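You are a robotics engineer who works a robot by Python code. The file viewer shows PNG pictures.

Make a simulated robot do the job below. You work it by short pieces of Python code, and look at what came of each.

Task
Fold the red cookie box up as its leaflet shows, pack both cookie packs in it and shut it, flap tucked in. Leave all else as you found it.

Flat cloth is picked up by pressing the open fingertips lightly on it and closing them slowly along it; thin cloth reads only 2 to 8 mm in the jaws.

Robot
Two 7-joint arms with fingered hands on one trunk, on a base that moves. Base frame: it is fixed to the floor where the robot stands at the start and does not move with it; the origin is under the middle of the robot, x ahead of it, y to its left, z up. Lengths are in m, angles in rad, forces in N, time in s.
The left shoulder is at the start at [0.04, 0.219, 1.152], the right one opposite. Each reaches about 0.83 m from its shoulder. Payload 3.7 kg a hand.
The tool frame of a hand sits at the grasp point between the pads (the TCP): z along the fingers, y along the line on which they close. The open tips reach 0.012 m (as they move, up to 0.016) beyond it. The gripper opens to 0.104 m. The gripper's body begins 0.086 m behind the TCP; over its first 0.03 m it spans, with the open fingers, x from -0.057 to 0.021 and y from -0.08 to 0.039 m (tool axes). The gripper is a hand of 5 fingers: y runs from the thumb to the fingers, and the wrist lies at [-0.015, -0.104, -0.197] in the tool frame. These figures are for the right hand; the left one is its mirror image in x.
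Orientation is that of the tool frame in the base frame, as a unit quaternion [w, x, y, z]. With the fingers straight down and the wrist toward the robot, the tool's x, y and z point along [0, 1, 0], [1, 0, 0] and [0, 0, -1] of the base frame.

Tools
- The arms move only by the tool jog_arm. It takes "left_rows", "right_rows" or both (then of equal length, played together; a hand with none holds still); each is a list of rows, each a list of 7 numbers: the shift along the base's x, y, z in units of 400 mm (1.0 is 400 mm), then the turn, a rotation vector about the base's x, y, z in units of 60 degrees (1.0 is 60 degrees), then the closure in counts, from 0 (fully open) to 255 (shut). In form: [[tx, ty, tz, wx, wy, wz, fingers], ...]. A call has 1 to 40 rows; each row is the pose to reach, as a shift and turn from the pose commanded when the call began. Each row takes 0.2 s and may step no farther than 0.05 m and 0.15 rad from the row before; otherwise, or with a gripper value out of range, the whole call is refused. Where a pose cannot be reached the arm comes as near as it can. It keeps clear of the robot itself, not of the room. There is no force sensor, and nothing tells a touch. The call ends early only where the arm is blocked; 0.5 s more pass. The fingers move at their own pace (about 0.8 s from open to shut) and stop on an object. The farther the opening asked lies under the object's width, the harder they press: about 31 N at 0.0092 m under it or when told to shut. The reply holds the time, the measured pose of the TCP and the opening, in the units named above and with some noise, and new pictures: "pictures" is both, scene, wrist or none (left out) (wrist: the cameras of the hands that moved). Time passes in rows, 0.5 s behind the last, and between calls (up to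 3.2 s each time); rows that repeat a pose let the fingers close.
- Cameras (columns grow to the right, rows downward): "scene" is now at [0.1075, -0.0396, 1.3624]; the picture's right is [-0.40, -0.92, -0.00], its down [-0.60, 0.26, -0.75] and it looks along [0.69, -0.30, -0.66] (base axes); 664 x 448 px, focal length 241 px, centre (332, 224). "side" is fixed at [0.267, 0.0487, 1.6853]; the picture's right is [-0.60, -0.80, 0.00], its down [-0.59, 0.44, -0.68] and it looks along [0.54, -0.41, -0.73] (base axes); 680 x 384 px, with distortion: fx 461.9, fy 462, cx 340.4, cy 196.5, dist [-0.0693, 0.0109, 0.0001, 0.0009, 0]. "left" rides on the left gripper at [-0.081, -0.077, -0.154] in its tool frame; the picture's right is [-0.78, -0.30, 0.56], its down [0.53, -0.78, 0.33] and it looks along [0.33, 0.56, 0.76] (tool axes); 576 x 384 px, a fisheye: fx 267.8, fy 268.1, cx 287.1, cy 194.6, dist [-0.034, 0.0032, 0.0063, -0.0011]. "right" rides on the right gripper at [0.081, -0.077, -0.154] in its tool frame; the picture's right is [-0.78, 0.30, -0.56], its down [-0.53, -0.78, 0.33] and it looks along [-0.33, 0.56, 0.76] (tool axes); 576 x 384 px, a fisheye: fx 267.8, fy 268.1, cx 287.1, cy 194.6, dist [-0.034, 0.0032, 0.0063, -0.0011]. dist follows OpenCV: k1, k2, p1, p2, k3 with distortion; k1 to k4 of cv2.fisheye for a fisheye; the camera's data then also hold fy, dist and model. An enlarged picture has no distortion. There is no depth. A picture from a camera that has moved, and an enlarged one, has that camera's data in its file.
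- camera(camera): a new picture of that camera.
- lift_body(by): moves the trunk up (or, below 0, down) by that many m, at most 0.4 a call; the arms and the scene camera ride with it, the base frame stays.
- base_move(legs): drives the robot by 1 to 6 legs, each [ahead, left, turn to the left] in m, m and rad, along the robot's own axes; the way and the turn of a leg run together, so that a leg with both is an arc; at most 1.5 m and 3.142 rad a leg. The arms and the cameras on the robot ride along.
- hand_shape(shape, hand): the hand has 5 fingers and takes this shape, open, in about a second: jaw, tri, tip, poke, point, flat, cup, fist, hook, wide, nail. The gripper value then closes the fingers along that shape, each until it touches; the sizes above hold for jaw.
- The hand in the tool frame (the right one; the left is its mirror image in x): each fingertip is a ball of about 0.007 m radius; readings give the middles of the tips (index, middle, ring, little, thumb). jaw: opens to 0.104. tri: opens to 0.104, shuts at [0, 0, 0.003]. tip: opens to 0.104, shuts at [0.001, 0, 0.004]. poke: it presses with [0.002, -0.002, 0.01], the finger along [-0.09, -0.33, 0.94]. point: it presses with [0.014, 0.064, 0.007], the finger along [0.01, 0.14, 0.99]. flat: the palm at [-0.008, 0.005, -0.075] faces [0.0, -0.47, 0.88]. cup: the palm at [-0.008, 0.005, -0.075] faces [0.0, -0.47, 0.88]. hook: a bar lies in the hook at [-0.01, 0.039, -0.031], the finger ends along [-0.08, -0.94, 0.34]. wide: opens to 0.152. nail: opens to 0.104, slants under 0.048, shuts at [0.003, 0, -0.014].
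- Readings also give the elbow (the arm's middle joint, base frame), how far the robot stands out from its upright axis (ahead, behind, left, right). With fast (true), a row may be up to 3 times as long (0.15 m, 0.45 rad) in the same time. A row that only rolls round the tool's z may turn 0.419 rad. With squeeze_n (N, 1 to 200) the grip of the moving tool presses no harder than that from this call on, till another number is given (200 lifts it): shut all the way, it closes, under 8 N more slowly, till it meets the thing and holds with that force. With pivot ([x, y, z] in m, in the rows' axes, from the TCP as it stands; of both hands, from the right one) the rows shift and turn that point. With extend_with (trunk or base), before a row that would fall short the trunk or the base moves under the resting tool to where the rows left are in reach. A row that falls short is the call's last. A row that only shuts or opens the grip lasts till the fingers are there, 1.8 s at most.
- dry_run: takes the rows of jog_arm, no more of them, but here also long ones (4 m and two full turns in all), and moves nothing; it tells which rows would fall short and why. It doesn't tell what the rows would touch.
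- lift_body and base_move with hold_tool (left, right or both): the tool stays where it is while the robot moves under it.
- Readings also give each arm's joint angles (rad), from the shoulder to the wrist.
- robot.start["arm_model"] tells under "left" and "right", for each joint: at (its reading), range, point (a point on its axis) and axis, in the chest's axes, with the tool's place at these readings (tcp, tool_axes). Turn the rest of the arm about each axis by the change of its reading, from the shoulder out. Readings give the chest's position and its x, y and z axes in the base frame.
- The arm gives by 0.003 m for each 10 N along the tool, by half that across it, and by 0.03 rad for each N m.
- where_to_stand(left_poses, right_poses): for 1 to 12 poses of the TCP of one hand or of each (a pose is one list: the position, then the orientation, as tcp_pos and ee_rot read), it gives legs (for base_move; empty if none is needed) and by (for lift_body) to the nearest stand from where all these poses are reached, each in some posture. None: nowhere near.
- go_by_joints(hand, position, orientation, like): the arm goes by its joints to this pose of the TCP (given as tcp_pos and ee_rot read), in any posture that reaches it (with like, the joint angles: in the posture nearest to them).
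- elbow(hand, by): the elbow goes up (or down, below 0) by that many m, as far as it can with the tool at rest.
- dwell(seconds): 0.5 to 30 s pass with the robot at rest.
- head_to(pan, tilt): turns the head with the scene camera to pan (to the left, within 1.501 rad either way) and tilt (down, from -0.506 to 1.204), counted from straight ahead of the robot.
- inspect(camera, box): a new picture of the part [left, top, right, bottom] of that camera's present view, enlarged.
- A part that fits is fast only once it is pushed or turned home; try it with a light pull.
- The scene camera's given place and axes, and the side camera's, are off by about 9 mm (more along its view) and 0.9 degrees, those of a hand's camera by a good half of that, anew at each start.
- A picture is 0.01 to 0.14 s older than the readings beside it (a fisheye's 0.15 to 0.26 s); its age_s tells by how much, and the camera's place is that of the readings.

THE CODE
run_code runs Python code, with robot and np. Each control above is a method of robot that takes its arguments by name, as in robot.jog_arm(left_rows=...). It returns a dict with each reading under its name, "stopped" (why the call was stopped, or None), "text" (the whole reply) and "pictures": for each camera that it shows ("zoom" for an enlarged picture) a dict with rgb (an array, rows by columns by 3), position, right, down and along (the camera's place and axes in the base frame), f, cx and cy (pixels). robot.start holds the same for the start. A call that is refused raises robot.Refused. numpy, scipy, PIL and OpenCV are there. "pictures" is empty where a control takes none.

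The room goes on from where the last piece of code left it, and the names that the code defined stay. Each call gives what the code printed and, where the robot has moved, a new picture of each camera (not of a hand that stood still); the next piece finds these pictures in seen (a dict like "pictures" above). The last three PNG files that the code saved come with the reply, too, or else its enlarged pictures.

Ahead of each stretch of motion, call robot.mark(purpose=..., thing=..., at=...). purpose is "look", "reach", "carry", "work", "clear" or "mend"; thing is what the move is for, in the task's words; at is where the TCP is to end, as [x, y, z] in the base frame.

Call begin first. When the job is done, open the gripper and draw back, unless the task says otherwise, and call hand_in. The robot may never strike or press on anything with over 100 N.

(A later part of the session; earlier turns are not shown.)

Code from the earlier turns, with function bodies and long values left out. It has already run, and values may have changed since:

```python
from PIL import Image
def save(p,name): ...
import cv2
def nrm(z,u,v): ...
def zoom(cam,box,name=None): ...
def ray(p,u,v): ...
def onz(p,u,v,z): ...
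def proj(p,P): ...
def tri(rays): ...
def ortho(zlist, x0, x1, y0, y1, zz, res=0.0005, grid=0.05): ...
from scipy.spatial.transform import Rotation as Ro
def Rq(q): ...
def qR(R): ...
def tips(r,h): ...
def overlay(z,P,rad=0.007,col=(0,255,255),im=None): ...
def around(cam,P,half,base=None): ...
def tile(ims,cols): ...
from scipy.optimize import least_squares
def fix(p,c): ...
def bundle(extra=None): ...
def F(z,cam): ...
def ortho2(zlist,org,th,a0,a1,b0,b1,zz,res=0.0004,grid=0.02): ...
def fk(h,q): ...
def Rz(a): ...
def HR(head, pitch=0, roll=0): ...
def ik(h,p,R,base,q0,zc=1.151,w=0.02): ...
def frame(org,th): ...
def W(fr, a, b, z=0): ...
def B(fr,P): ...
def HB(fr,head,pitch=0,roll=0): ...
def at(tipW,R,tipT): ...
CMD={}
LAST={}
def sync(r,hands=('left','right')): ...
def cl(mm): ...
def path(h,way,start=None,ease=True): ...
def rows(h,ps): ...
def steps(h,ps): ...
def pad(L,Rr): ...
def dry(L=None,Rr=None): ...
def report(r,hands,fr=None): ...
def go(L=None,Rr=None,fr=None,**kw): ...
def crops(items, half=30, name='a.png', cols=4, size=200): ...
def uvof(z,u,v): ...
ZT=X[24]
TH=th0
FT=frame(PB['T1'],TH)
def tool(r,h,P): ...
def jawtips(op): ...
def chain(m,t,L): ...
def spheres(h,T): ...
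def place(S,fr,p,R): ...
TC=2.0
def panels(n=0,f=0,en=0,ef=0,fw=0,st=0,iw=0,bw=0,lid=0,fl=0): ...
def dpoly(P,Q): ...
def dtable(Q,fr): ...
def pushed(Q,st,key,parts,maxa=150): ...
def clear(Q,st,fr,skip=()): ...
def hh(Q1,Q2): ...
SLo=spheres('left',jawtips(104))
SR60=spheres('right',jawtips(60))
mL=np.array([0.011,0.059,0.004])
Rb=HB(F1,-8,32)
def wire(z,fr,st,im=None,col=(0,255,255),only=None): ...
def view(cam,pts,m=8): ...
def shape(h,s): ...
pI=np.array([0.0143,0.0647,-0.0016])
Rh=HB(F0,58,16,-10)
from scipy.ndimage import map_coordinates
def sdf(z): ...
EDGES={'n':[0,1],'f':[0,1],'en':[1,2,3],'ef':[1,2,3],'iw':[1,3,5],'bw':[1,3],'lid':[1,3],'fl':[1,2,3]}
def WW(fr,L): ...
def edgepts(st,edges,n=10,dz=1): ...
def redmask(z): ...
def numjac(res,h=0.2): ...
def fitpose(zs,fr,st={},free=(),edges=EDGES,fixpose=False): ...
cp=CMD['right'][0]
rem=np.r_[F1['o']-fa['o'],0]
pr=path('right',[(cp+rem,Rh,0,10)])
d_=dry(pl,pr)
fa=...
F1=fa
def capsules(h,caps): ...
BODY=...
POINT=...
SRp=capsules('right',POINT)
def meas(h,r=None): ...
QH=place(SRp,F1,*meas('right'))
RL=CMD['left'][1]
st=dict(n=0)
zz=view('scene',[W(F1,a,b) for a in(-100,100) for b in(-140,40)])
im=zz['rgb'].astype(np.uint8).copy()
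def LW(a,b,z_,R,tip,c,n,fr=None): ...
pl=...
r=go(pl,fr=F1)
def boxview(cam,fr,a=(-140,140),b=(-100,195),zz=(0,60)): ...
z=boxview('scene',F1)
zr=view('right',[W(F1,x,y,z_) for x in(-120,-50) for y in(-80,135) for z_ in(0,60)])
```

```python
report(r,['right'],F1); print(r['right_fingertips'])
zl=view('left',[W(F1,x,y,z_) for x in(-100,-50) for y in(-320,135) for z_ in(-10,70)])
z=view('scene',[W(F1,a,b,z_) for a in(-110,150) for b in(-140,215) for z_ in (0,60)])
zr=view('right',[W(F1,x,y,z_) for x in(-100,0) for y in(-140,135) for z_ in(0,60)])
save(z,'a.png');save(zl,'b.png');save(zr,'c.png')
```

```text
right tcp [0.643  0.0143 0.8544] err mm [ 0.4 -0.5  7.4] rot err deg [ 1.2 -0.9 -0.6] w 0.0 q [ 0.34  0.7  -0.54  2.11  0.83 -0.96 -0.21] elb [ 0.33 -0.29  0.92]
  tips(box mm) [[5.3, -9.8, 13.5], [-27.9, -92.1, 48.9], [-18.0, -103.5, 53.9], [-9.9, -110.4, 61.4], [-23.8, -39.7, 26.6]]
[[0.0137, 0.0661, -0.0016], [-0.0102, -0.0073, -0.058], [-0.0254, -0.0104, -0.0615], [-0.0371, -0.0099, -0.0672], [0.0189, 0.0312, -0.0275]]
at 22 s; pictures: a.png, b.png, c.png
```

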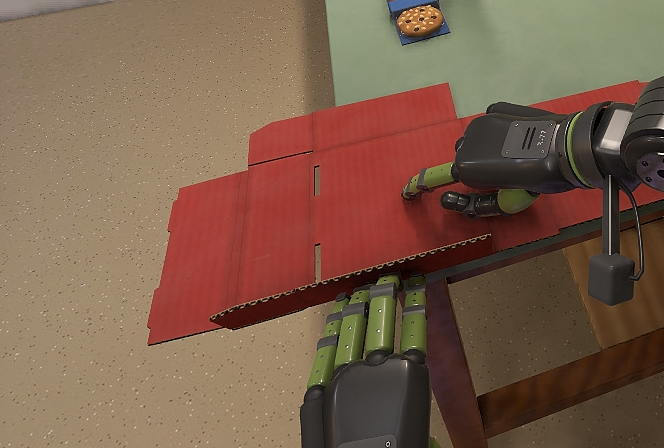

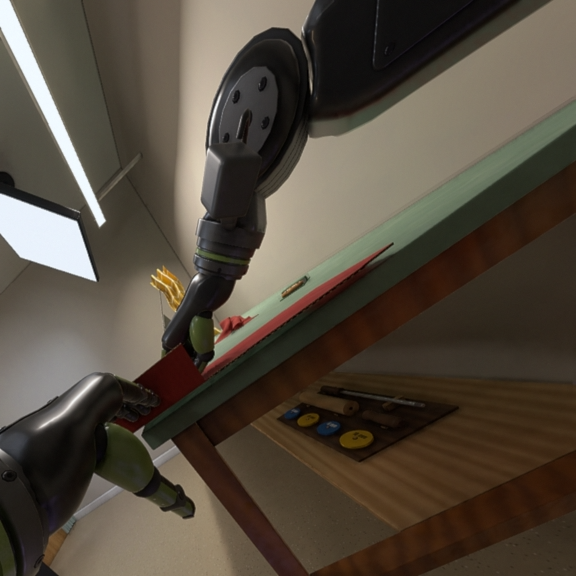

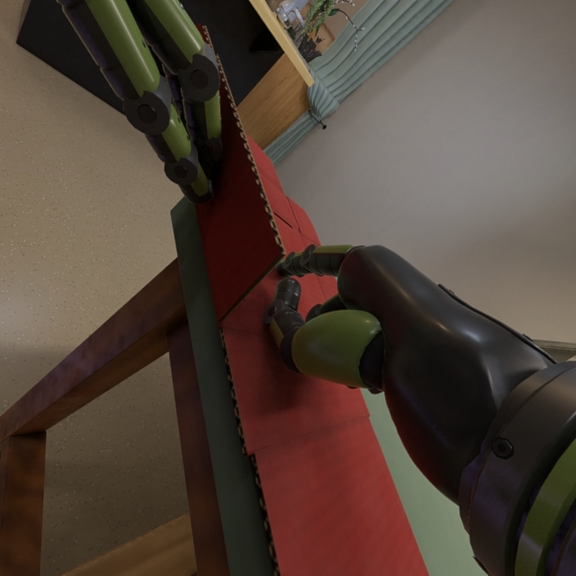

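```python
def xf(n=0,f=0,en=0,ef=0,fw=0,st=0,iw=0,bw=0,lid=0,fl=0):
    def rot(ax,a): return Ro.from_rotvec(np.array(ax,float)*np.radians(a)).as_matrix()
    z=TC/2; T={'base':(np.eye(3),np.zeros(3))}
    def child(par,piv,ax,a):
        R,t=T[par]; Rr=rot(ax,a); piv=np.array(list(piv)+[z]); return (R@Rr,t+R@(piv-Rr@piv))
    T['n']=child('base',(-81.5,0),(0,1,0),n);T['f']=child('base',(81.5,0),(0,-1,0),f)
    T['en']=child('n',(0,70),(1,0,0),en);T['ef']=child('f',(0,70),(1,0,0),ef)
    T['fw']=child('base',(0,73.5),(1,0,0),fw);T['st']=child('fw',(0,128.5),(1,0,0),st);T['iw']=child('st',(0,135.5),(1,0,0),iw)
    T['bw']=child('base',(0,-75),(-1,0,0),bw);T['lid']=child('bw',(0,-131),(-1,0,0),lid);T['fl']=child('lid',(0,-269),(-1,0,0),fl)
    return T
def fitpts(obs,fr,st,free,tilt=True,prior=0.01):
    # obs: (zoom,(u,v),panel,(a,b[,z]))
    def mk(x):
        s=dict(st); s.update({k:x[6+i] for i,k in enumerate(free)}); return s
    def res(x):
        T=xf(**mk(x)); Rt=Ro.from_rotvec(np.radians(x[3:6])).as_matrix(); out=[]
        for z,uv,k,p in obs:
            p=np.array(list(p)+[1.0])[:3]; L=Rt@(T[k][0]@p+T[k][1])+x[:3]
            o,d=ray(z,*uv); out+=list(np.cross(W(fr,*L)-o,d)*1000)
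        t=0.05 if tilt else 20
        return np.r_[out,x[0]*prior,x[1]*prior,x[2]*t,x[3]*t,x[4]*t,x[5]*prior,[(x[6+i]-st.get(k,0))*0.005 for i,k in enumerate(free)]]
    x=np.r_[np.zeros(6),[st.get(k,0) for k in free]].astype(float)
    s=least_squares(res,x,jac=numjac(res,0.05),loss='soft_l1'); x=s.x
    f=frame(W(fr,x[0],x[1]),fr['th']+np.radians(x[5]))
    print('shift',np.round(x[:3],1),'rot',np.round(x[3:6],1),'yaw',round(np.degrees(f['th']),1),'table frame',np.round(B(FT,np.r_[f['o'],ZT])[:2],1),{k:round(float(x[6+i]),1) for i,k in enumerate(free)},'res',np.round(np.linalg.norm(s.fun[:3*len(obs)].reshape(-1,3),axis=1),1))
    return f,mk(x)
f_,s_=fitpts([(z,(492,236),'n',(-137,-72)),(z,(148,344),'iw',(-76,188.5,2)),(z,(180,187),'iw',(76,188.5,2)),(z,(447,83),'f',(137,-72,2)),(z,(251,131),'ef',(125,130,2)),(z,(209,319),'en',(-125,130)),
 (z,(317,165),'base',(63,66.6,2)),(z,(318,282),'base',(-63,66.6,2)),(z,(531,103),'bw',(81.5,-131,2)),(z,(635,80),'lid',(77,-269,2)),(zr,(284,255),'n',(-137,-72)),(zr,(221,321),'n',(-81.5,-72)),(zr,(245,453),'bw',(-81.5,-131,2))],F1,dict(n=80),['n','en','f','fw','bw'])
```

```text
shift [8.5 5.4 4.5] rot [ 0.9  3.9 -2.2] yaw -5.8 table frame [ 69.8 -43.5] {'n': 68.8, 'en': -1.7, 'f': 4.1, 'fw': -1.3, 'bw': 0.7} res [ 0.9  0.7  0.8  1.8  1.9  0.3  0.3  1.8 18.7  1.9  0.9  1.4  0.3]
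at 22 s; pictures: none, as the robot has not moved
```

```python
pl=path('left',[LW(-104,15,27,RL,mL,0,2),LW(-122,15,36,RL,mL,0,2)])
robot.mark(purpose='mend',thing='near side wall of the box: take it higher up',at=list(pl[-1][0]))
r=go(pl,fr=F1); report(r,['right'],F1)
z=view('scene',[W(F1,a,b,z_) for a in(-130,150) for b in(-140,215) for z_ in (0,60)])
zr=view('right',[W(F1,x,y,z_) for x in(-130,0) for y in(-140,135) for z_ in(0,60)])
save(z,'a.png');save(zr,'b.png')
```

```text
["left joints allow a turn about the tool's z of: [3.491, -0.698]"]
left tcp [0.4927 0.1095 0.8589] err mm [-1.2  1.4 -0.2] rot err deg [-0.1  0.1  0.2] w 0.104 q [ 0.25  0.45 -1.54  2.33 -1.05 -1.44  1.23] elb [0.3  0.46 0.87]
  tips(box mm) [[-127.4, -0.3, 35.7], [-121.8, 16.0, 38.7], [-122.3, 33.4, 39.3], [-134.2, 51.4, 51.3], [-214.0, 21.6, -41.6]]
right tcp [0.6426 0.0154 0.8523] err mm [-0.   0.6  5.3] rot err deg [ 0.9 -0.7 -0.3] w 0.0961 q [ 0.34  0.7  -0.55  2.11  0.83 -0.97 -0.22] elb [ 0.33 -0.29  0.92]
  tips(box mm) [[1.1, -13.1, 6.4], [-28.1, -90.9, 46.9], [-18.1, -102.2, 51.9], [-9.9, -109.0, 59.5], [-24.4, -38.6, 24.4]]
at 23 s; pictures: scene, right, left, side, a.png, b.png
```

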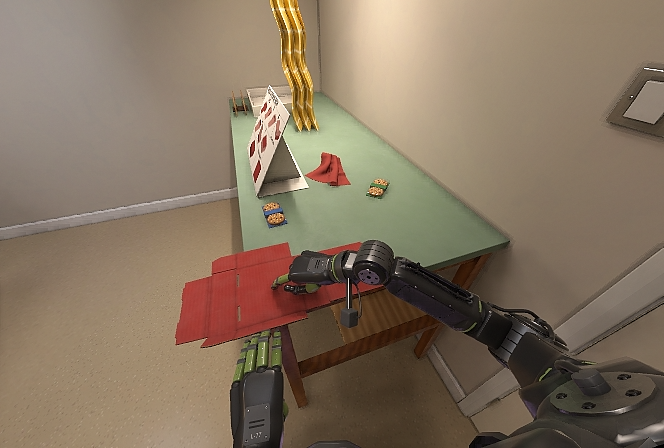

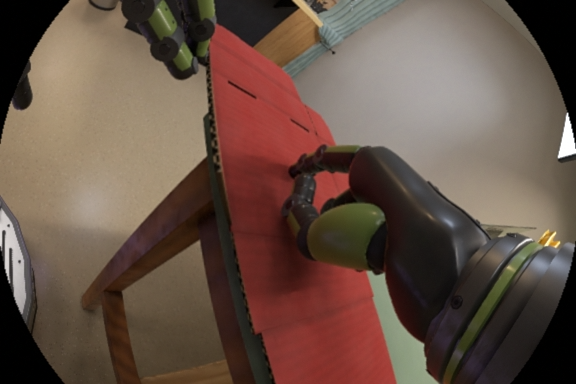

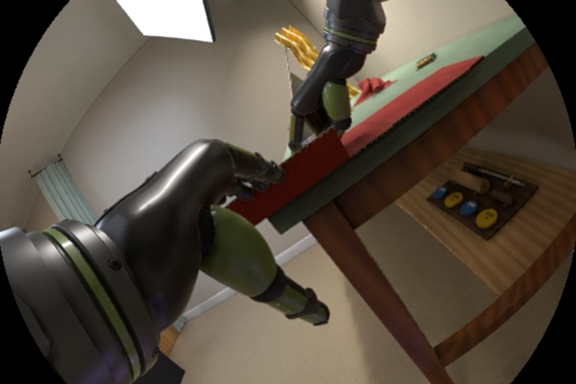

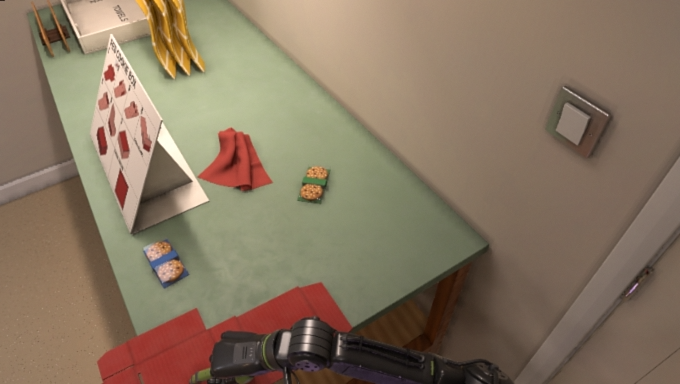

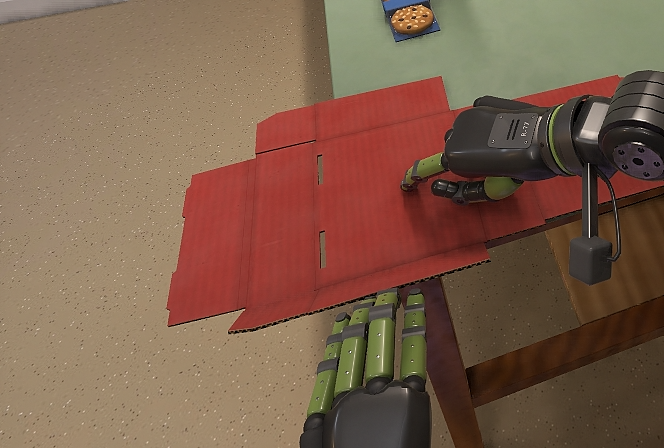

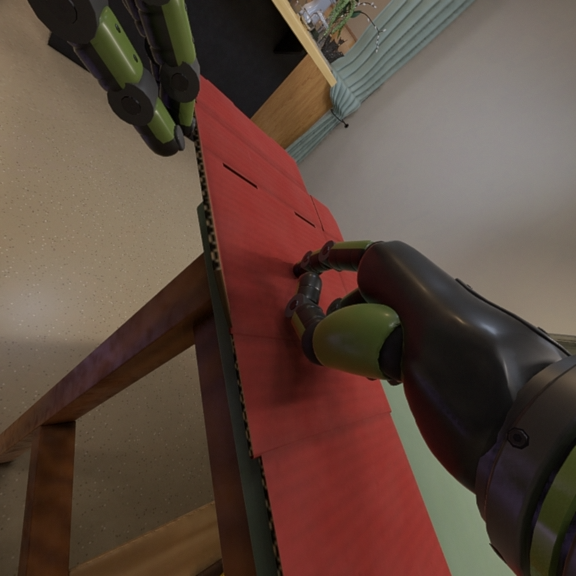

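```python
f_,s_=fitpts([(z,(490,258),'n',(-137,-72,2)),(z,(168,325),'iw',(-76,188.5,2)),(z,(192,175),'iw',(76,188.5,2)),(z,(441,76),'f',(137,-72,2)),(z,(257,123),'ef',(125,130,2)),(z,(228,330),'en',(-125,130,2)),
 (z,(320,155),'base',(63,66.6,2)),(z,(323,268),'base',(-63,66.6,2)),(z,(617,75),'lid',(77,-269,2)),(zr,(226,270),'n',(-137,-72,2)),(zr,(231,334),'n',(-81.5,-72,2)),(zr,(253,457),'bw',(-81.5,-131,2))],F1,dict(n=50),['n','en','f','fw','bw'])
print(r['left_fingertips'],r['right_fingertips'])
Q=place(SLo,f_,*meas('left')); print(clear(Q,s_,f_)); print(B(f_,tips(r,'left')),B(f_,tips(r,'right'))[0])
```

```text
shift [ 6.7  1.9 -0.8] rot [ 0.8  0.6 -2. ] yaw -5.6 table frame [ 68. -47.] {'n': 47.6, 'en': -2.2, 'f': 3.1, 'fw': -0.2, 'bw': 0.7} res [3.6 0.2 0.1 0.7 0.7 0.8 0.3 1.7 0.5 1.8 3.8 1.5]
[[-0.0063, 0.0582, 0.0034], [0.0107, 0.0621, 0.0028], [0.0277, 0.0598, -0.0001], [0.0432, 0.0567, -0.0191], [-0.0004, -0.0597, 0.0013]] [[0.0148, 0.0593, 0.001], [-0.0102, -0.0073, -0.058], [-0.0254, -0.0104, -0.0615], [-0.0371, -0.0099, -0.0672], [0.0189, 0.0312, -0.0275]]
{'n': (4, 2)}
[[-133.9348   -6.8619   35.6854]
 [-128.9431    9.5877   38.696 ]
 [-130.0331   26.9423   39.2723]
 [-142.5737   44.5246   51.2912]
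 [-221.1927   11.9797  -41.5848]] [ -5.0768 -15.1498   6.4327]
at 23 s; pictures: none, as the robot has not moved
```

```python
F1=f_
pc,Rc,_=CMD['right']; tipc=pc+Rc@pI   # commanded tip
def holder(head,pitch=16,roll=-10,dz=0,shift=(0,0)):
    R=HB(F1,head,pitch,roll); return at(tipc+np.r_[Rz(F1['th'])[:2,:2]@np.array(shift),dz]/1000,R,pI),R
for hd,ro in ((70,-10),(80,-10),(80,-3),(88,-3)):
    p,R=holder(hd,14,ro); QH=place(SRp,F1,p+[0,0,0.005],R)
    print(hd,ro,[(an,clear(QH,dict(n=an,f=an),F1,('base','lid'))) for an in (120,135)])
def arc(ang,along,off,s=-1):
    a=np.radians(ang); return (s*(81.5+along*np.cos(a)+off*np.sin(a)),1+along*np.sin(a)-off*np.cos(a))
RL2=HB(F1,-3,42)
way=[]
for ang,al,n in [(50,44,1),(70,45,2),(90,46,2),(110,46,2),(127,46,2)]:
    a,z_=arc(ang,al,9.5); way.append(LW(a,5,z_,RL2,mL,0,n))
pl=path('left',way)
p,R=holder(82,14,-5); pr=path('right',[(p,R,0,5)]); QH=place(SRp,F1,p+[0,0,0.005],R)
st=dict(n=47)
for p_,R_,c in pl:
    Q=place(SLo,F1,p_,R_); print(np.round(B(F1,p_+R_@mL)),pushed(Q,st,'n',['n','en']),clear(Q,st,F1),hh(Q,QH))
dry(pl,pr);
```

```text
70 -10 [(120, {'n': (2, 4), 'table': (1, 0)}), (135, {'n': (-9, 4), 'f': (9, 3), 'table': (1, 0)})]
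80 -10 [(120, {'n': (14, 4), 'f': (9, 3), 'table': (1, 0)}), (135, {'n': (1, 4), 'f': (-3, 3), 'table': (1, 0)})]
80 -3 [(120, {'f': (4, 3), 'bw': (14, 1), 'table': (1, 0)}), (135, {'n': (3, 4), 'f': (-7, 3), 'bw': (14, 1), 'table': (1, 0)})]
88 -3 [(120, {'f': (-4, 3), 'bw': (14, 1), 'table': (1, 0)}), (135, {'n': (12, 4), 'f': (-8, 3), 'bw': (14, 1), 'table': (1, 0)})]
[-117.    5.   29.] 54 {'n': (0, 1)} (90, 0, 4)
[-111.    5.   33.] 62 {'n': (0, 1)} (85, 0, 4)
[-106.    5.   40.] 69 {'n': (0, 1)} (81, 0, 4)
[-99.   5.  44.] 79 {'n': (1, 1)} (76, 0, 4)
[-91.   5.  47.] 89 {'n': (1, 1)} (70, 0, 4)
[-83.   5.  47.] 99 {'n': (0, 1)} (64, 0, 4)
[-75.   5.  47.] 109 {'n': (1, 1)} (58, 0, 0)
[-66.   5.  45.] 119 {'n': (0, 1)} (50, 0, 0)
[-61.   5.  43.] 126 {'n': (1, 1)} (45, 0, 0)
left rows 9 max step [0.017 0.1  ]
right rows 9 max step [0.007 0.119]
every row is in reach
left fingertips at the last pose, as now bent (base frame): [[0.604, 0.081, 0.904], [0.609, 0.097, 0.905], [0.608, 0.113, 0.908], [0.596, 0.131, 0.92], [0.518, 0.1, 0.826]]
right fingertips at the last pose, as now bent (base frame): [[0.663, 0.071, 0.861], [0.664, -0.011, 0.904], [0.677, -0.018, 0.908], [0.688, -0.022, 0.914], [0.649, 0.038, 0.88]]
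at 23 s; pictures: scene, side
```

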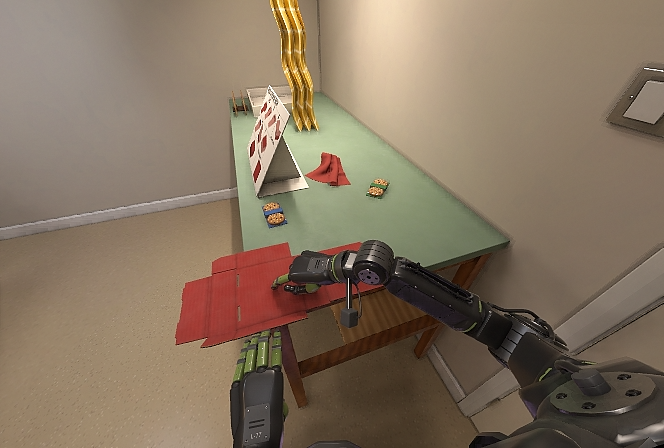

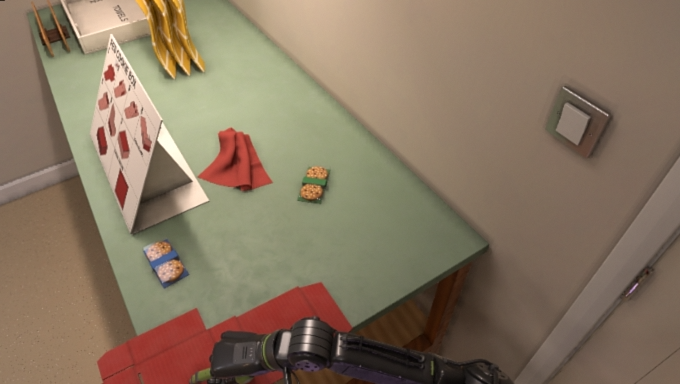

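```python
way=[]
for ang,al,n in [(48,45,2),(70,45,2),(90,46,2),(110,46,2),(127,46,2)]:
    a,z_=arc(ang,al,9.5); way.append(LW(a,-2,z_,RL2,mL,0,n))
pl=path('left',way)
p,R=holder(80,14,-7); pr=path('right',[(p,R,0,5)])
robot.mark(purpose='work',thing='near side wall of the box: fold it up past upright',at=list(pl[-1][0]))
r=go(pl,pr,fr=F1); print(r['left_fingertips'],r['right_fingertips'])
def look2(fr,st,only=None):
    z=view('scene',[W(fr,a,b,z_) for a in(-110,150) for b in(-140,205) for z_ in (0,60)])
    zr=view('right',[W(fr,x,y,z_) for x in(-100,60) for y in(-100,135) for z_ in(0,60)])
    Image.fromarray(tile([z['rgb'],zr['rgb'],wire(z,fr,st),wire(zr,fr,st,only=only)],2)).save('a.png'); return z,zr
z,zr=look2(F1,dict(n=125))
```

```text
["left joints allow a turn about the tool's z of: [4.014, -1.047]", "right joints allow a turn about the tool's z of: [2.443, -2.793]"]
left tcp [0.559  0.0865 0.8685] err mm [-1.4  0.3  1.9] rot err deg [-0.2 -0.4 -0. ] w 0.1031 q [ 0.32  0.29 -1.38  2.18 -0.93 -1.45  1.19] elb [0.33 0.41 0.86]
  tips(box mm) [[-66.3, -17.9, 45.3], [-62.2, -1.8, 48.6], [-65.7, 14.8, 48.4], [-78.6, 31.4, 61.1], [-152.6, -8.0, -32.8]]
right tcp [0.6633 0.0099 0.8534] err mm [-0.8 -0.5  5.1] rot err deg [ 1.  -0.5 -0.3] w 0.0961 q [ 0.57  0.71 -0.62  1.81  1.4  -1.06 -0.76] elb [ 0.38 -0.29  0.95]
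  tips(box mm) [[-1.9, -13.7, 8.9], [0.8, -98.7, 48.7], [14.6, -105.2, 53.2], [25.1, -108.2, 60.3], [-17.1, -49.6, 25.8]]
[[-0.0053, 0.0569, 0.0027], [0.011, 0.0616, 0.0024], [0.0274, 0.0583, -0.0004], [0.0432, 0.0567, -0.0191], [0.0002, -0.0597, 0.0019]] [[0.0126, 0.0633, -0.0004], [-0.0102, -0.0073, -0.058], [-0.0254, -0.0104, -0.0615], [-0.0371, -0.0099, -0.0672], [0.0189, 0.0312, -0.0275]]
at 26 s; pictures: scene, right, left, side, a.png
```

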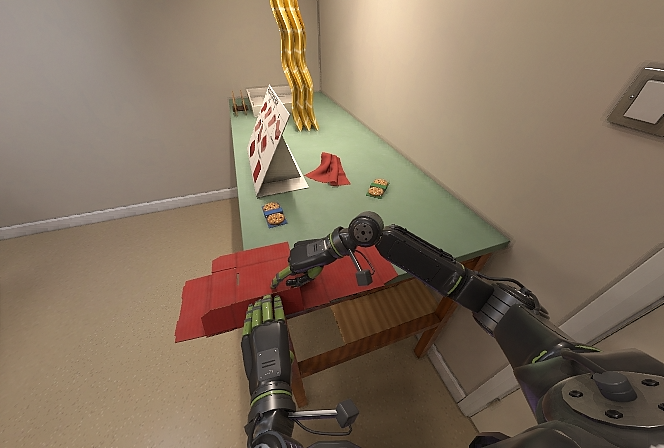

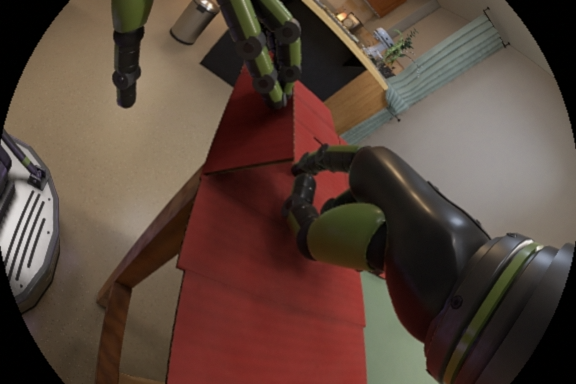

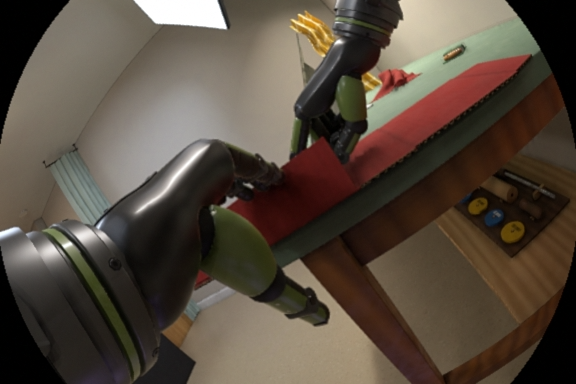

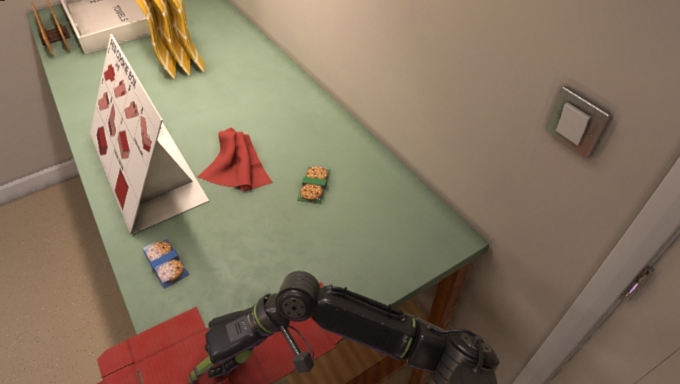

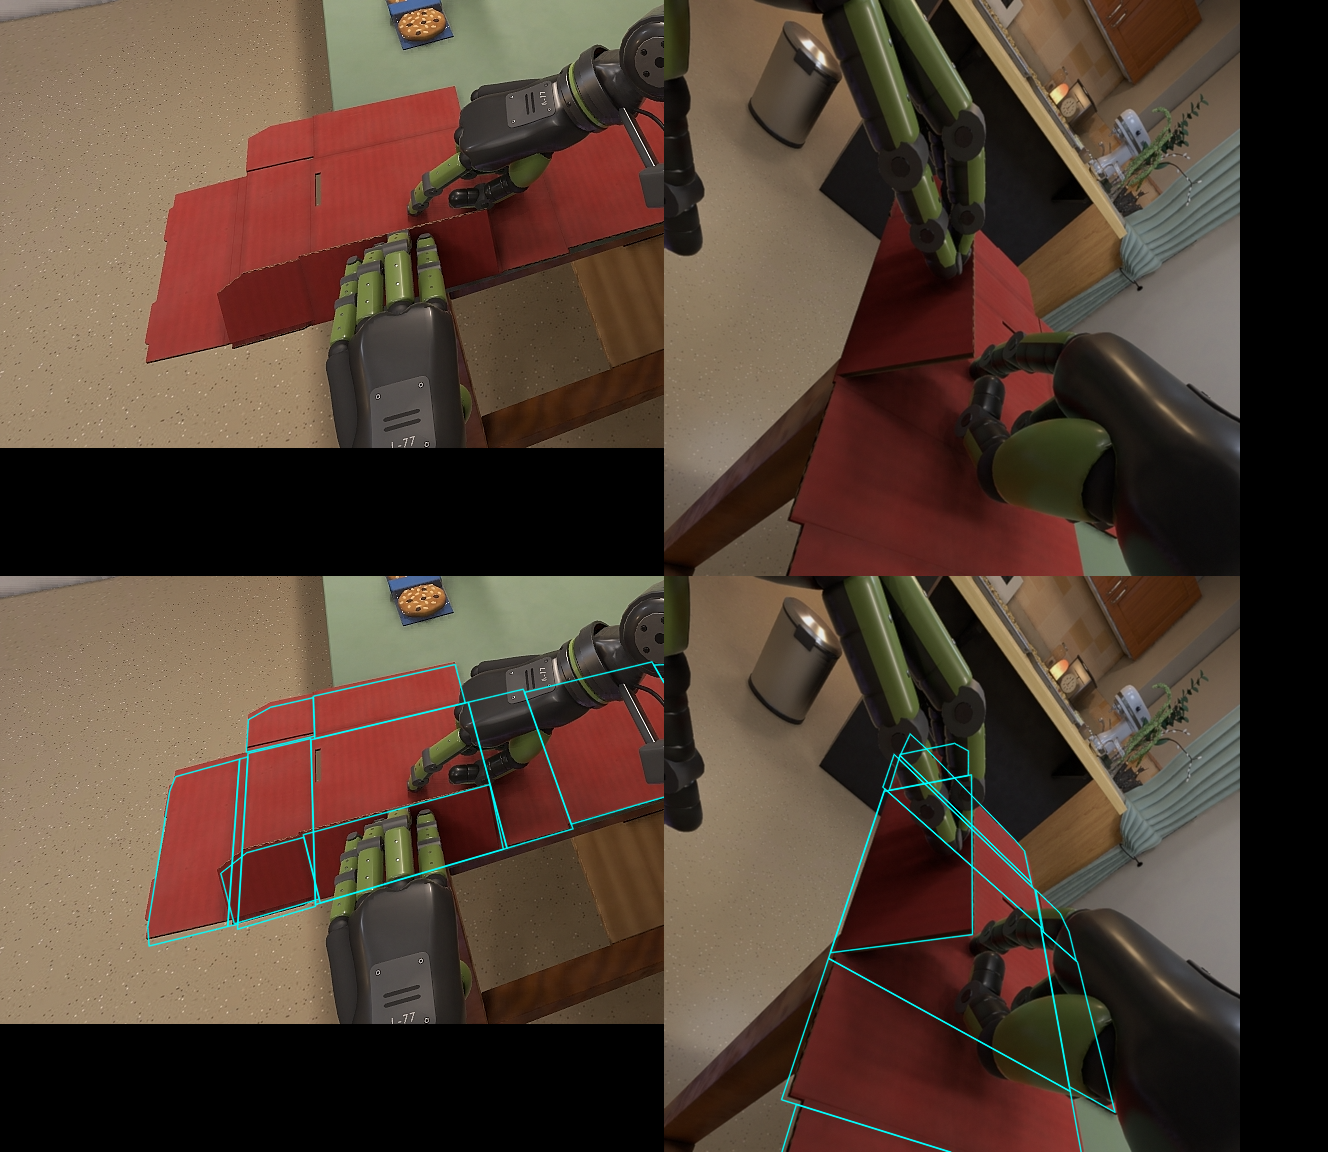

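```python
f_,s_=fitpts([(z,(486,209),'n',(-137,-72,2)),(z,(146,361),'iw',(-76,188.5,2)),(z,(175,194),'iw',(76,188.5,2)),(z,(454,86),'f',(137,-72,2)),(z,(247,139),'ef',(125,130,2)),(z,(219,292),'en',(-125,130,2)),
 (z,(318,173),'base',(63,66.6,2)),(zr,(972-664,355),'n',(-137,-72,1)),(zr,(838-664,376),'n',(-81.5,-72,1)),(zr,(790-664,518),'bw',(-81.5,-131,2))],F1,dict(n=120),['n','en','f','fw','bw'])
F1=f_
pl=path('left',[LW(-88,2,52,RL2,mL,0,2),LW(-108,15,56,RL2,mL,0,2)])
robot.mark(purpose='clear',thing='near side wall of the box',at=list(pl[-1][0]))
r=go(pl,fr=F1)
z,zr=look2(F1,dict(n=95))
```

```text
shift [ 4.3  1.9 -2.1] rot [-0.  -0.2 -0.8] yaw -6.4 table frame [ 72.4 -45.2] {'n': 121.5, 'en': 2.0, 'f': 0.8, 'fw': 0.7, 'bw': -0.5} res [0.5 0.4 0.2 0.2 0.9 0.5 0.5 0.2 1.1 0. ]
["left joints allow a turn about the tool's z of: [4.189, -0.175]"]
left tcp [0.5208 0.1103 0.8792] err mm [ 0.3 -0.3  0.1] rot err deg [-0.1 -0.2 -0. ] w 0.1031 q [ 0.26  0.36 -1.45  2.32 -1.01 -1.52  1.15] elb [0.31 0.44 0.86]
  tips(box mm) [[-110.9, -1.4, 55.8], [-107.4, 14.2, 55.6], [-110.6, 31.3, 59.0], [-123.8, 47.7, 71.8], [-197.0, 6.9, -21.9]]
at 27 s; pictures: scene, left, side, a.png
```

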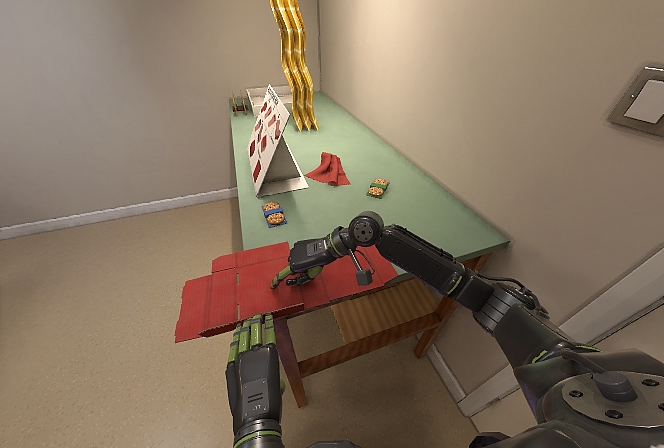

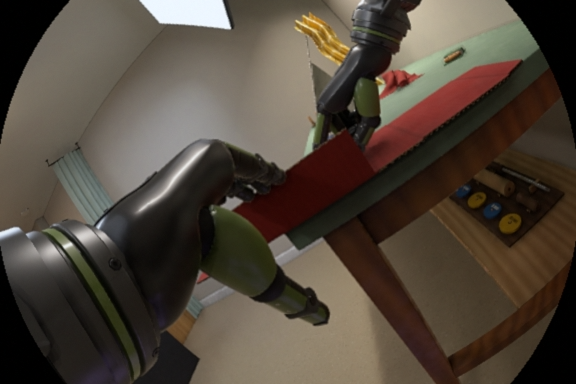

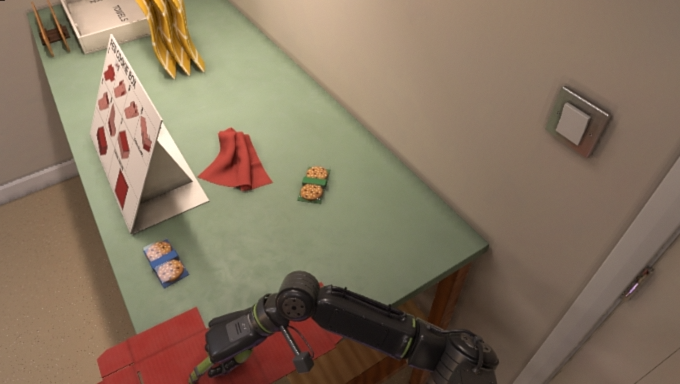

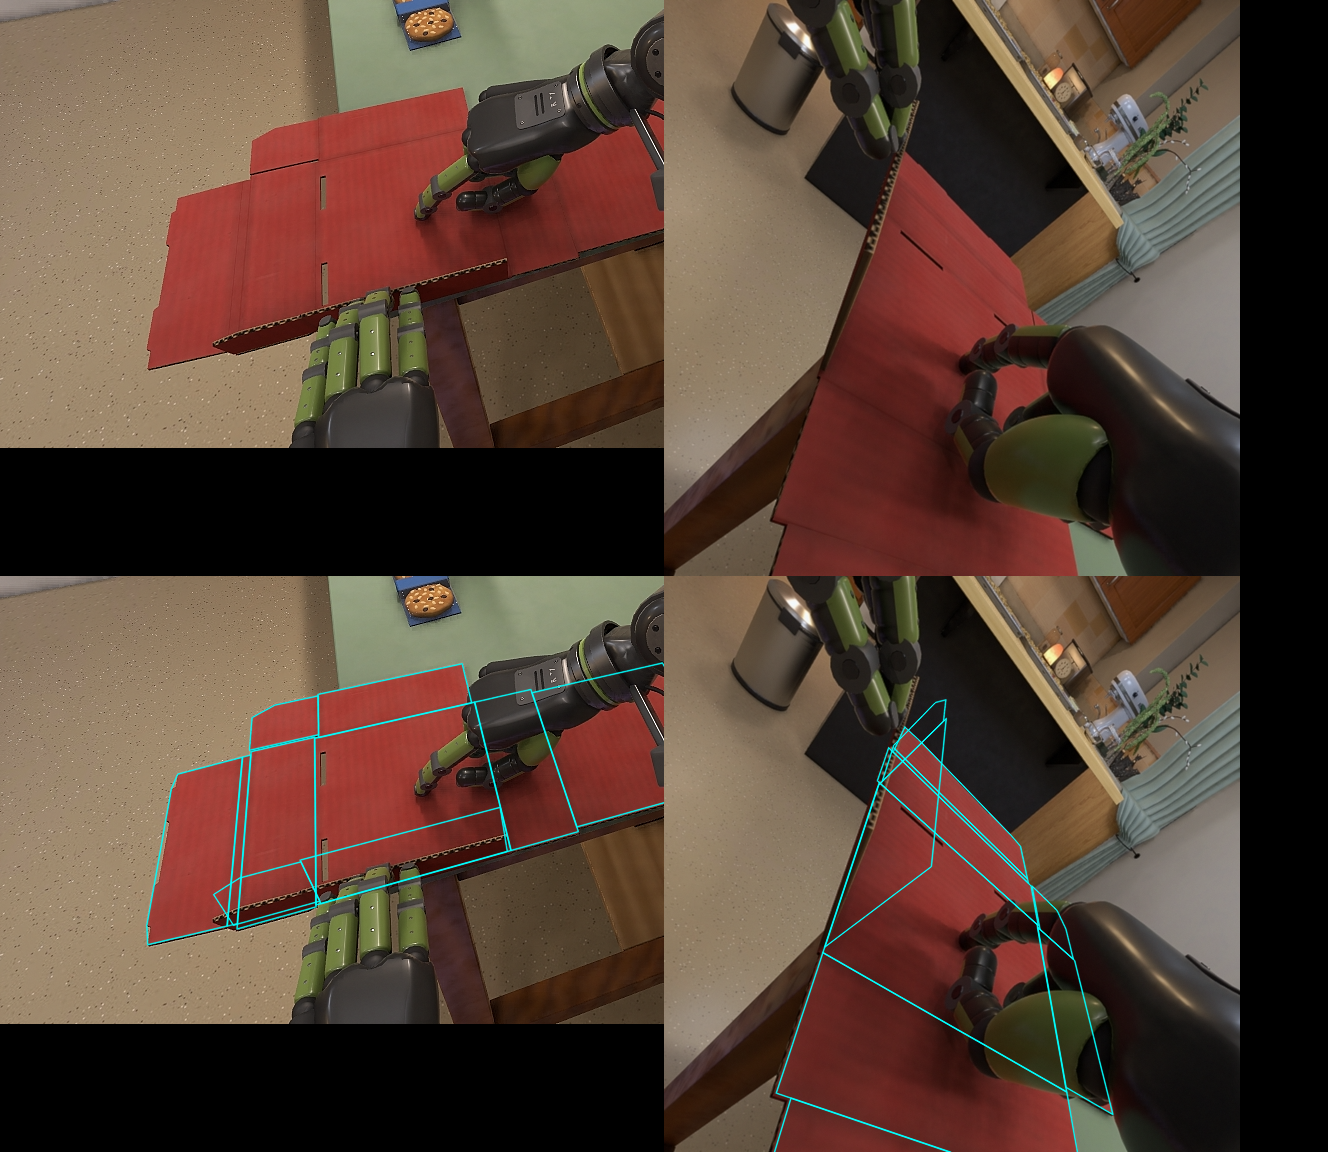

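```python
f_,s_=fitpts([(z,(507,259),'n',(-137,-72,2)),(z,(148,368),'iw',(-76,188.5,2)),(z,(178,198),'iw',(76,188.5,2)),(z,(461,88),'f',(137,-72,2)),(z,(251,142),'ef',(125,130,2)),(z,(213,343),'en',(-125,130,2)),
 (z,(323,177),'base',(63,66.6,2)),(zr,(868-664,250),'n',(-137,-72,1)),(zr,(820-664,377),'n',(-81.5,-72,1)),(zr,(771-664,520),'bw',(-81.5,-131,2))],F1,dict(n=70),['n','en','f','fw','bw'])
a,z_=arc(45,47,10);a2,z2_=arc(28,47,10)
pl=path('left',[LW(a,15,z_,RL2,mL,0,2),LW(a2,15,z2_,RL2,mL,0,2)])
robot.mark(purpose='look',thing='near side wall of the box: where it rests',at=list(pl[-1][0]))
r=go(pl,fr=F1)
z,zr=look2(F1,dict(n=60))
```

```text
shift [-0.  -0.1 -2.5] rot [0.1 0.3 0.1] yaw -6.3 table frame [ 72.4 -45.3] {'n': 71.6, 'en': 0.1, 'f': 1.6, 'fw': 0.6, 'bw': -1.8} res [0.6 0.4 0.6 0.7 0.6 0.1 0.2 1.6 1.3 0.3]
["left joints allow a turn about the tool's z of: [3.84, -1.396]"]
left tcp [0.5008 0.1128 0.838 ] err mm [-0.2  0.   0.7] rot err deg [-0.1 -0.2 -0. ] w 0.1031 q [ 0.2   0.41 -1.52  2.23 -1.12 -1.48  1.29] elb [0.29 0.45 0.86]
  tips(box mm) [[-131.0, -1.1, 14.6], [-127.5, 14.4, 14.4], [-130.8, 31.6, 17.8], [-143.9, 47.9, 30.6], [-217.2, 7.1, -63.1]]
at 28 s; pictures: scene, left, side, a.png
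```

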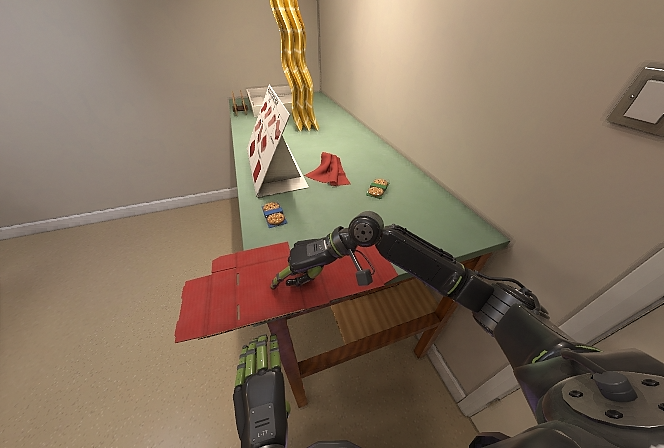

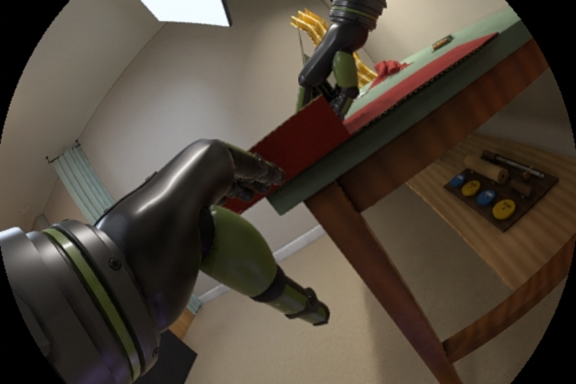

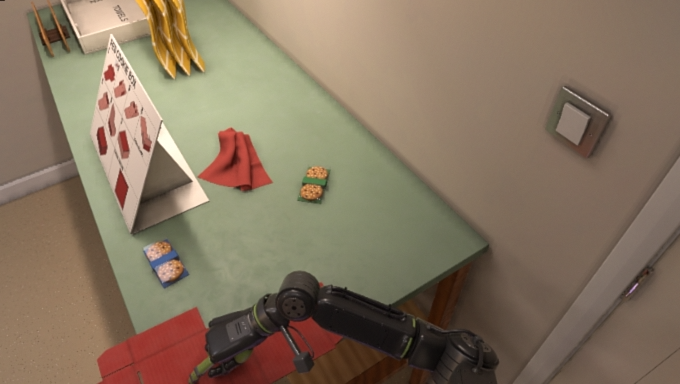

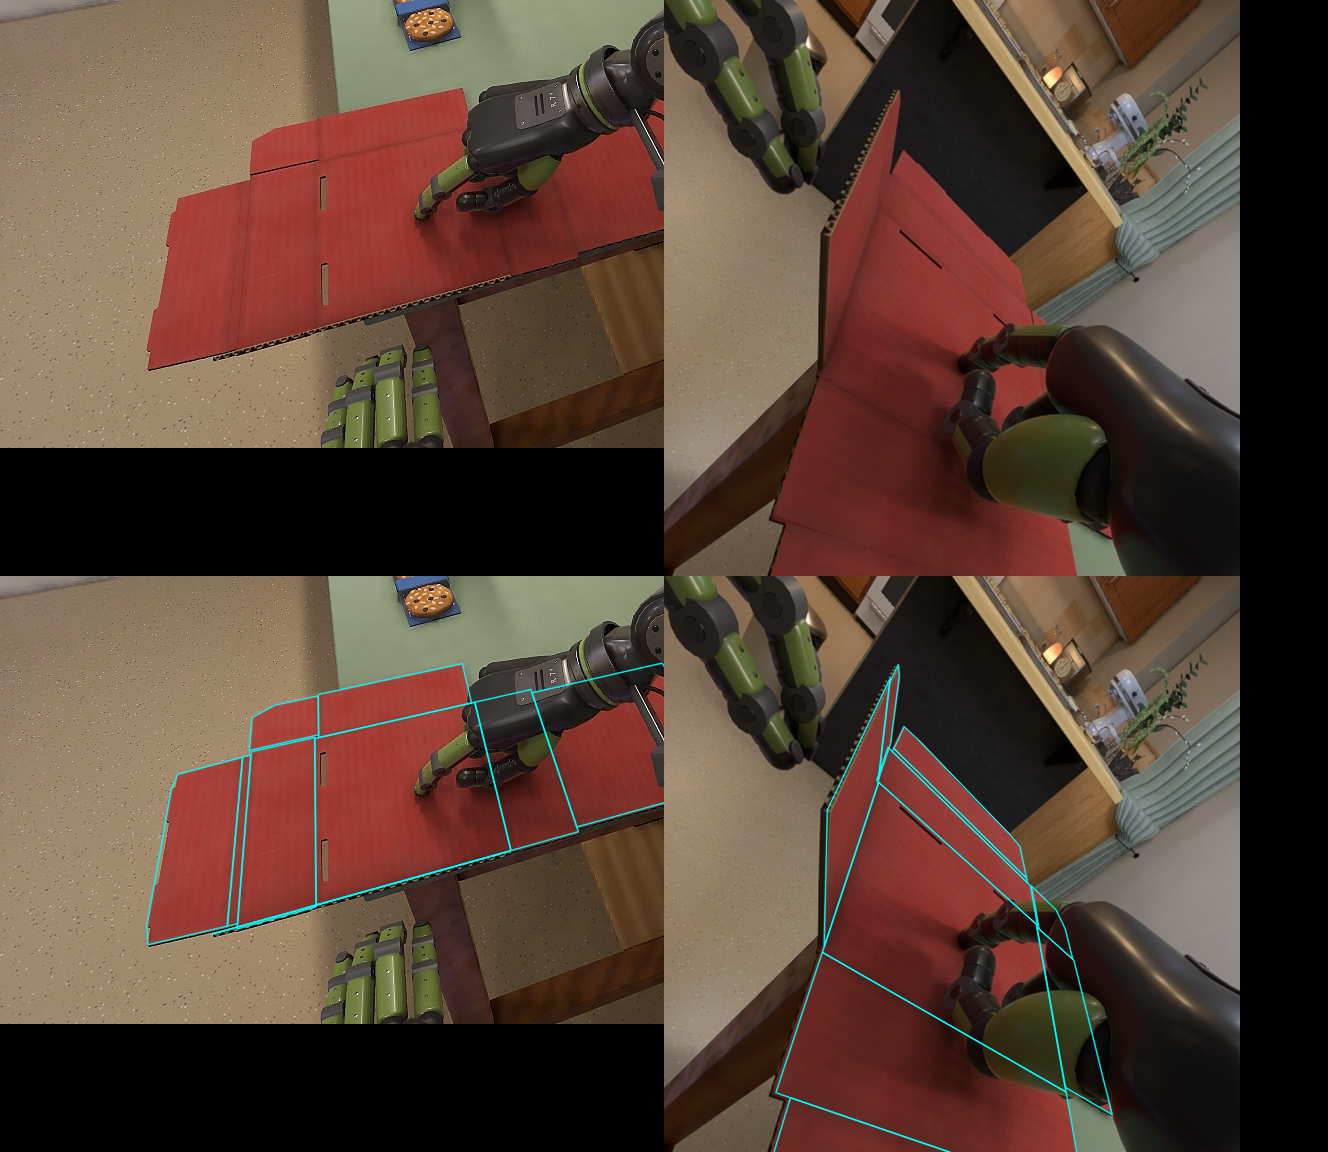

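```python
zr0=zr
r=robot.dwell(seconds=4); LAST['r']=r
zr=view('right',[W(F1,x,y,z_) for x in(-100,60) for y in(-100,135) for z_ in(0,60)])
Image.fromarray(tile([zr0['rgb'],zr['rgb']],2)).save('a.png')
for hd,ro in ((80,-7),(90,-5),(96,-3)):
    p,R=holder(hd,14,ro); QH=place(SRp,F1,p+[0,0,0.005],R)
    print(hd,ro,[(an,clear(QH,dict(n=an),F1,('base','lid','bw')).get('n')) for an in (120,135,150,165)])
```

```text
80 -7 [(120, (12, 4)), (135, (-1, 4)), (150, (-10, 4)), (165, (2, 4))]
90 -5 [(120, None), (135, (10, 4)), (150, (0, 4)), (165, (5, 4))]
96 -3 [(120, None), (135, None), (150, (7, 4)), (165, (9, 4))]
at 32 s; pictures: scene, right, side, a.png
```

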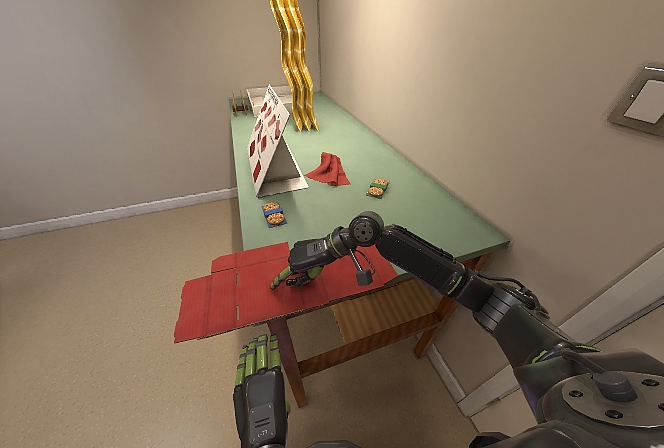

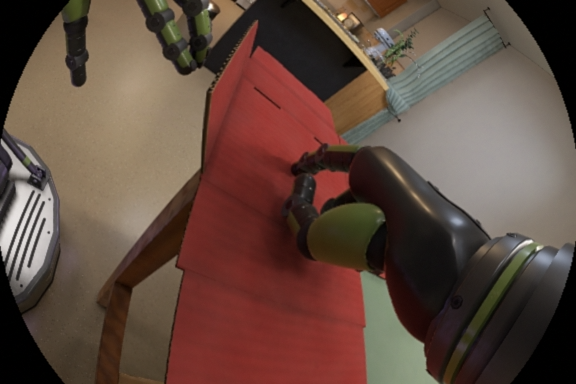

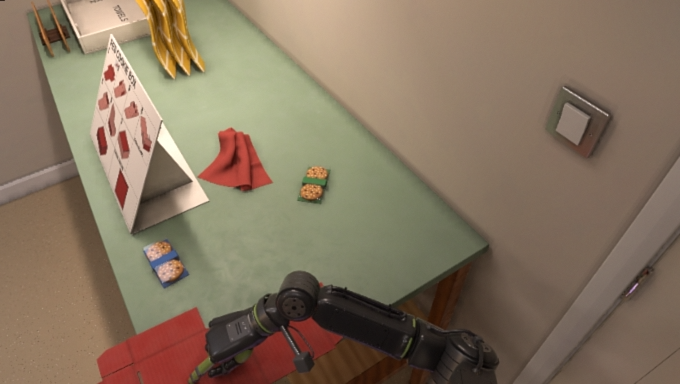

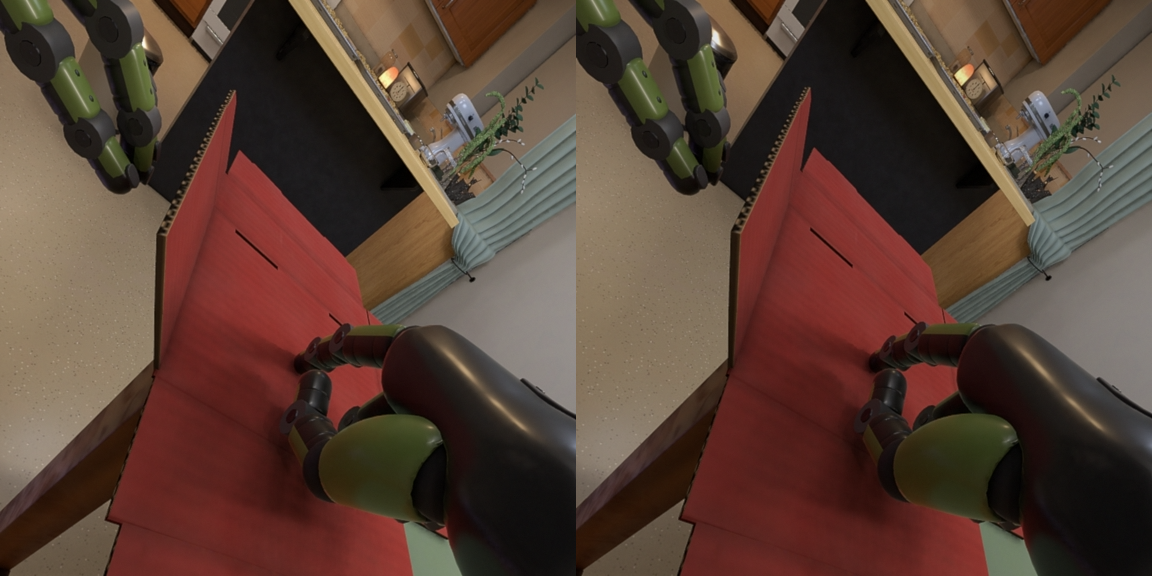

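```python
for hd,pi_,ro in ((75,-8,-5),(80,-8,-5),(80,-12,0),(85,-12,-3)):
    p,R=holder(hd,pi_,ro); QH=place(SRp,F1,p+[0,0,0.005],R)
    print(hd,pi_,ro,[(an,[clear(QH,dict(n=an,f=an),F1,('base','lid','bw')).get(k) for k in 'nf']) for an in (120,135,150,165)])
p,R=holder(80,-10,-3,dz=1); pr=path('right',[(p,R,0,5)]); QH=place(SRp,F1,p+[0,0,0.005],R)
way=[]
for ang,al,pi_,n in [(56,45,42,2),(85,46,42,2),(112,46,40,2),(138,46,35,2),(163,46,30,3)]:
    a,z_=arc(ang,al,9.5); way.append(LW(a,12,z_,HB(F1,-3,pi_),mL,0,n))
pl=path('left',way)
st=dict(n=58)
for p_,R_,c in pl:
    Q=place(SLo,F1,p_,R_); print(np.round(B(F1,p_+R_@mL)),pushed(Q,st,'n',['n','en'],179),clear(Q,st,F1),hh(Q,QH))
dry(pl,pr);
```

```text
75 -8 -5 [(120, [(7, 4), (14, 3)]), (135, [(1, 4), (10, 3)]), (150, [(5, 4), None]), (165, [(13, 0), None])]
80 -8 -5 [(120, [(11, 4), (10, 3)]), (135, [(4, 4), (8, 3)]), (150, [(7, 4), (14, 2)]), (165, [(13, 0), None])]
80 -12 0 [(120, [None, (5, 3)]), (135, [(10, 4), (5, 3)]), (150, [(12, 4), (12, 2)]), (165, [(13, 0), None])]
85 -12 -3 [(120, [None, (6, 3)]), (135, [(10, 4), (8, 3)]), (150, [(12, 4), (14, 2)]), (165, [(13, 0), None])]
[-123.   14.   22.] 58 {'n': (12, 1)} (94, 0, 4)
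[-115.   12.   33.] 58 {'n': (0, 1)} (84, 0, 4)
[-105.   12.   41.] 70 {'n': (0, 1)} (74, 0, 4)
[-95.  12.  46.] 84 {'n': (1, 1)} (65, 0, 4)
[-84.  12.  47.] 97 {'n': (0, 1)} (57, 0, 4)
[-73.  12.  47.] 111 {'n': (1, 1)} (49, 0, 4)
[-62.  12.  44.] 125 {'n': (1, 1)} (43, 0, 4)
[-54.  12.  39.] 137 {'n': (0, 1)} (35, 0, 0)
[-47.  12.  33.] 147 {'n': (0, 1)} (29, 0, 0)
[-42.  12.  27.] 157 {'n': (0, 1)} (24, 0, 0)
[-40.  12.  24.] 162 {'base': (14, 1), 'n': (1, 1)} (22, 0, 0)
left rows 11 max step [0.014 0.046]
right rows 11 max step [0.008 0.126]
every row is in reach
left fingertips at the last pose, as now bent (base frame): [[0.629, 0.088, 0.884], [0.634, 0.104, 0.884], [0.635, 0.12, 0.888], [0.627, 0.138, 0.903], [0.531, 0.11, 0.827]]
right fingertips at the last pose, as now bent (base frame): [[0.664, 0.074, 0.863], [0.666, 0.011, 0.935], [0.68, 0.004, 0.94], [0.691, 0.002, 0.945], [0.65, 0.049, 0.896]]
at 32 s; pictures: scene, side
```

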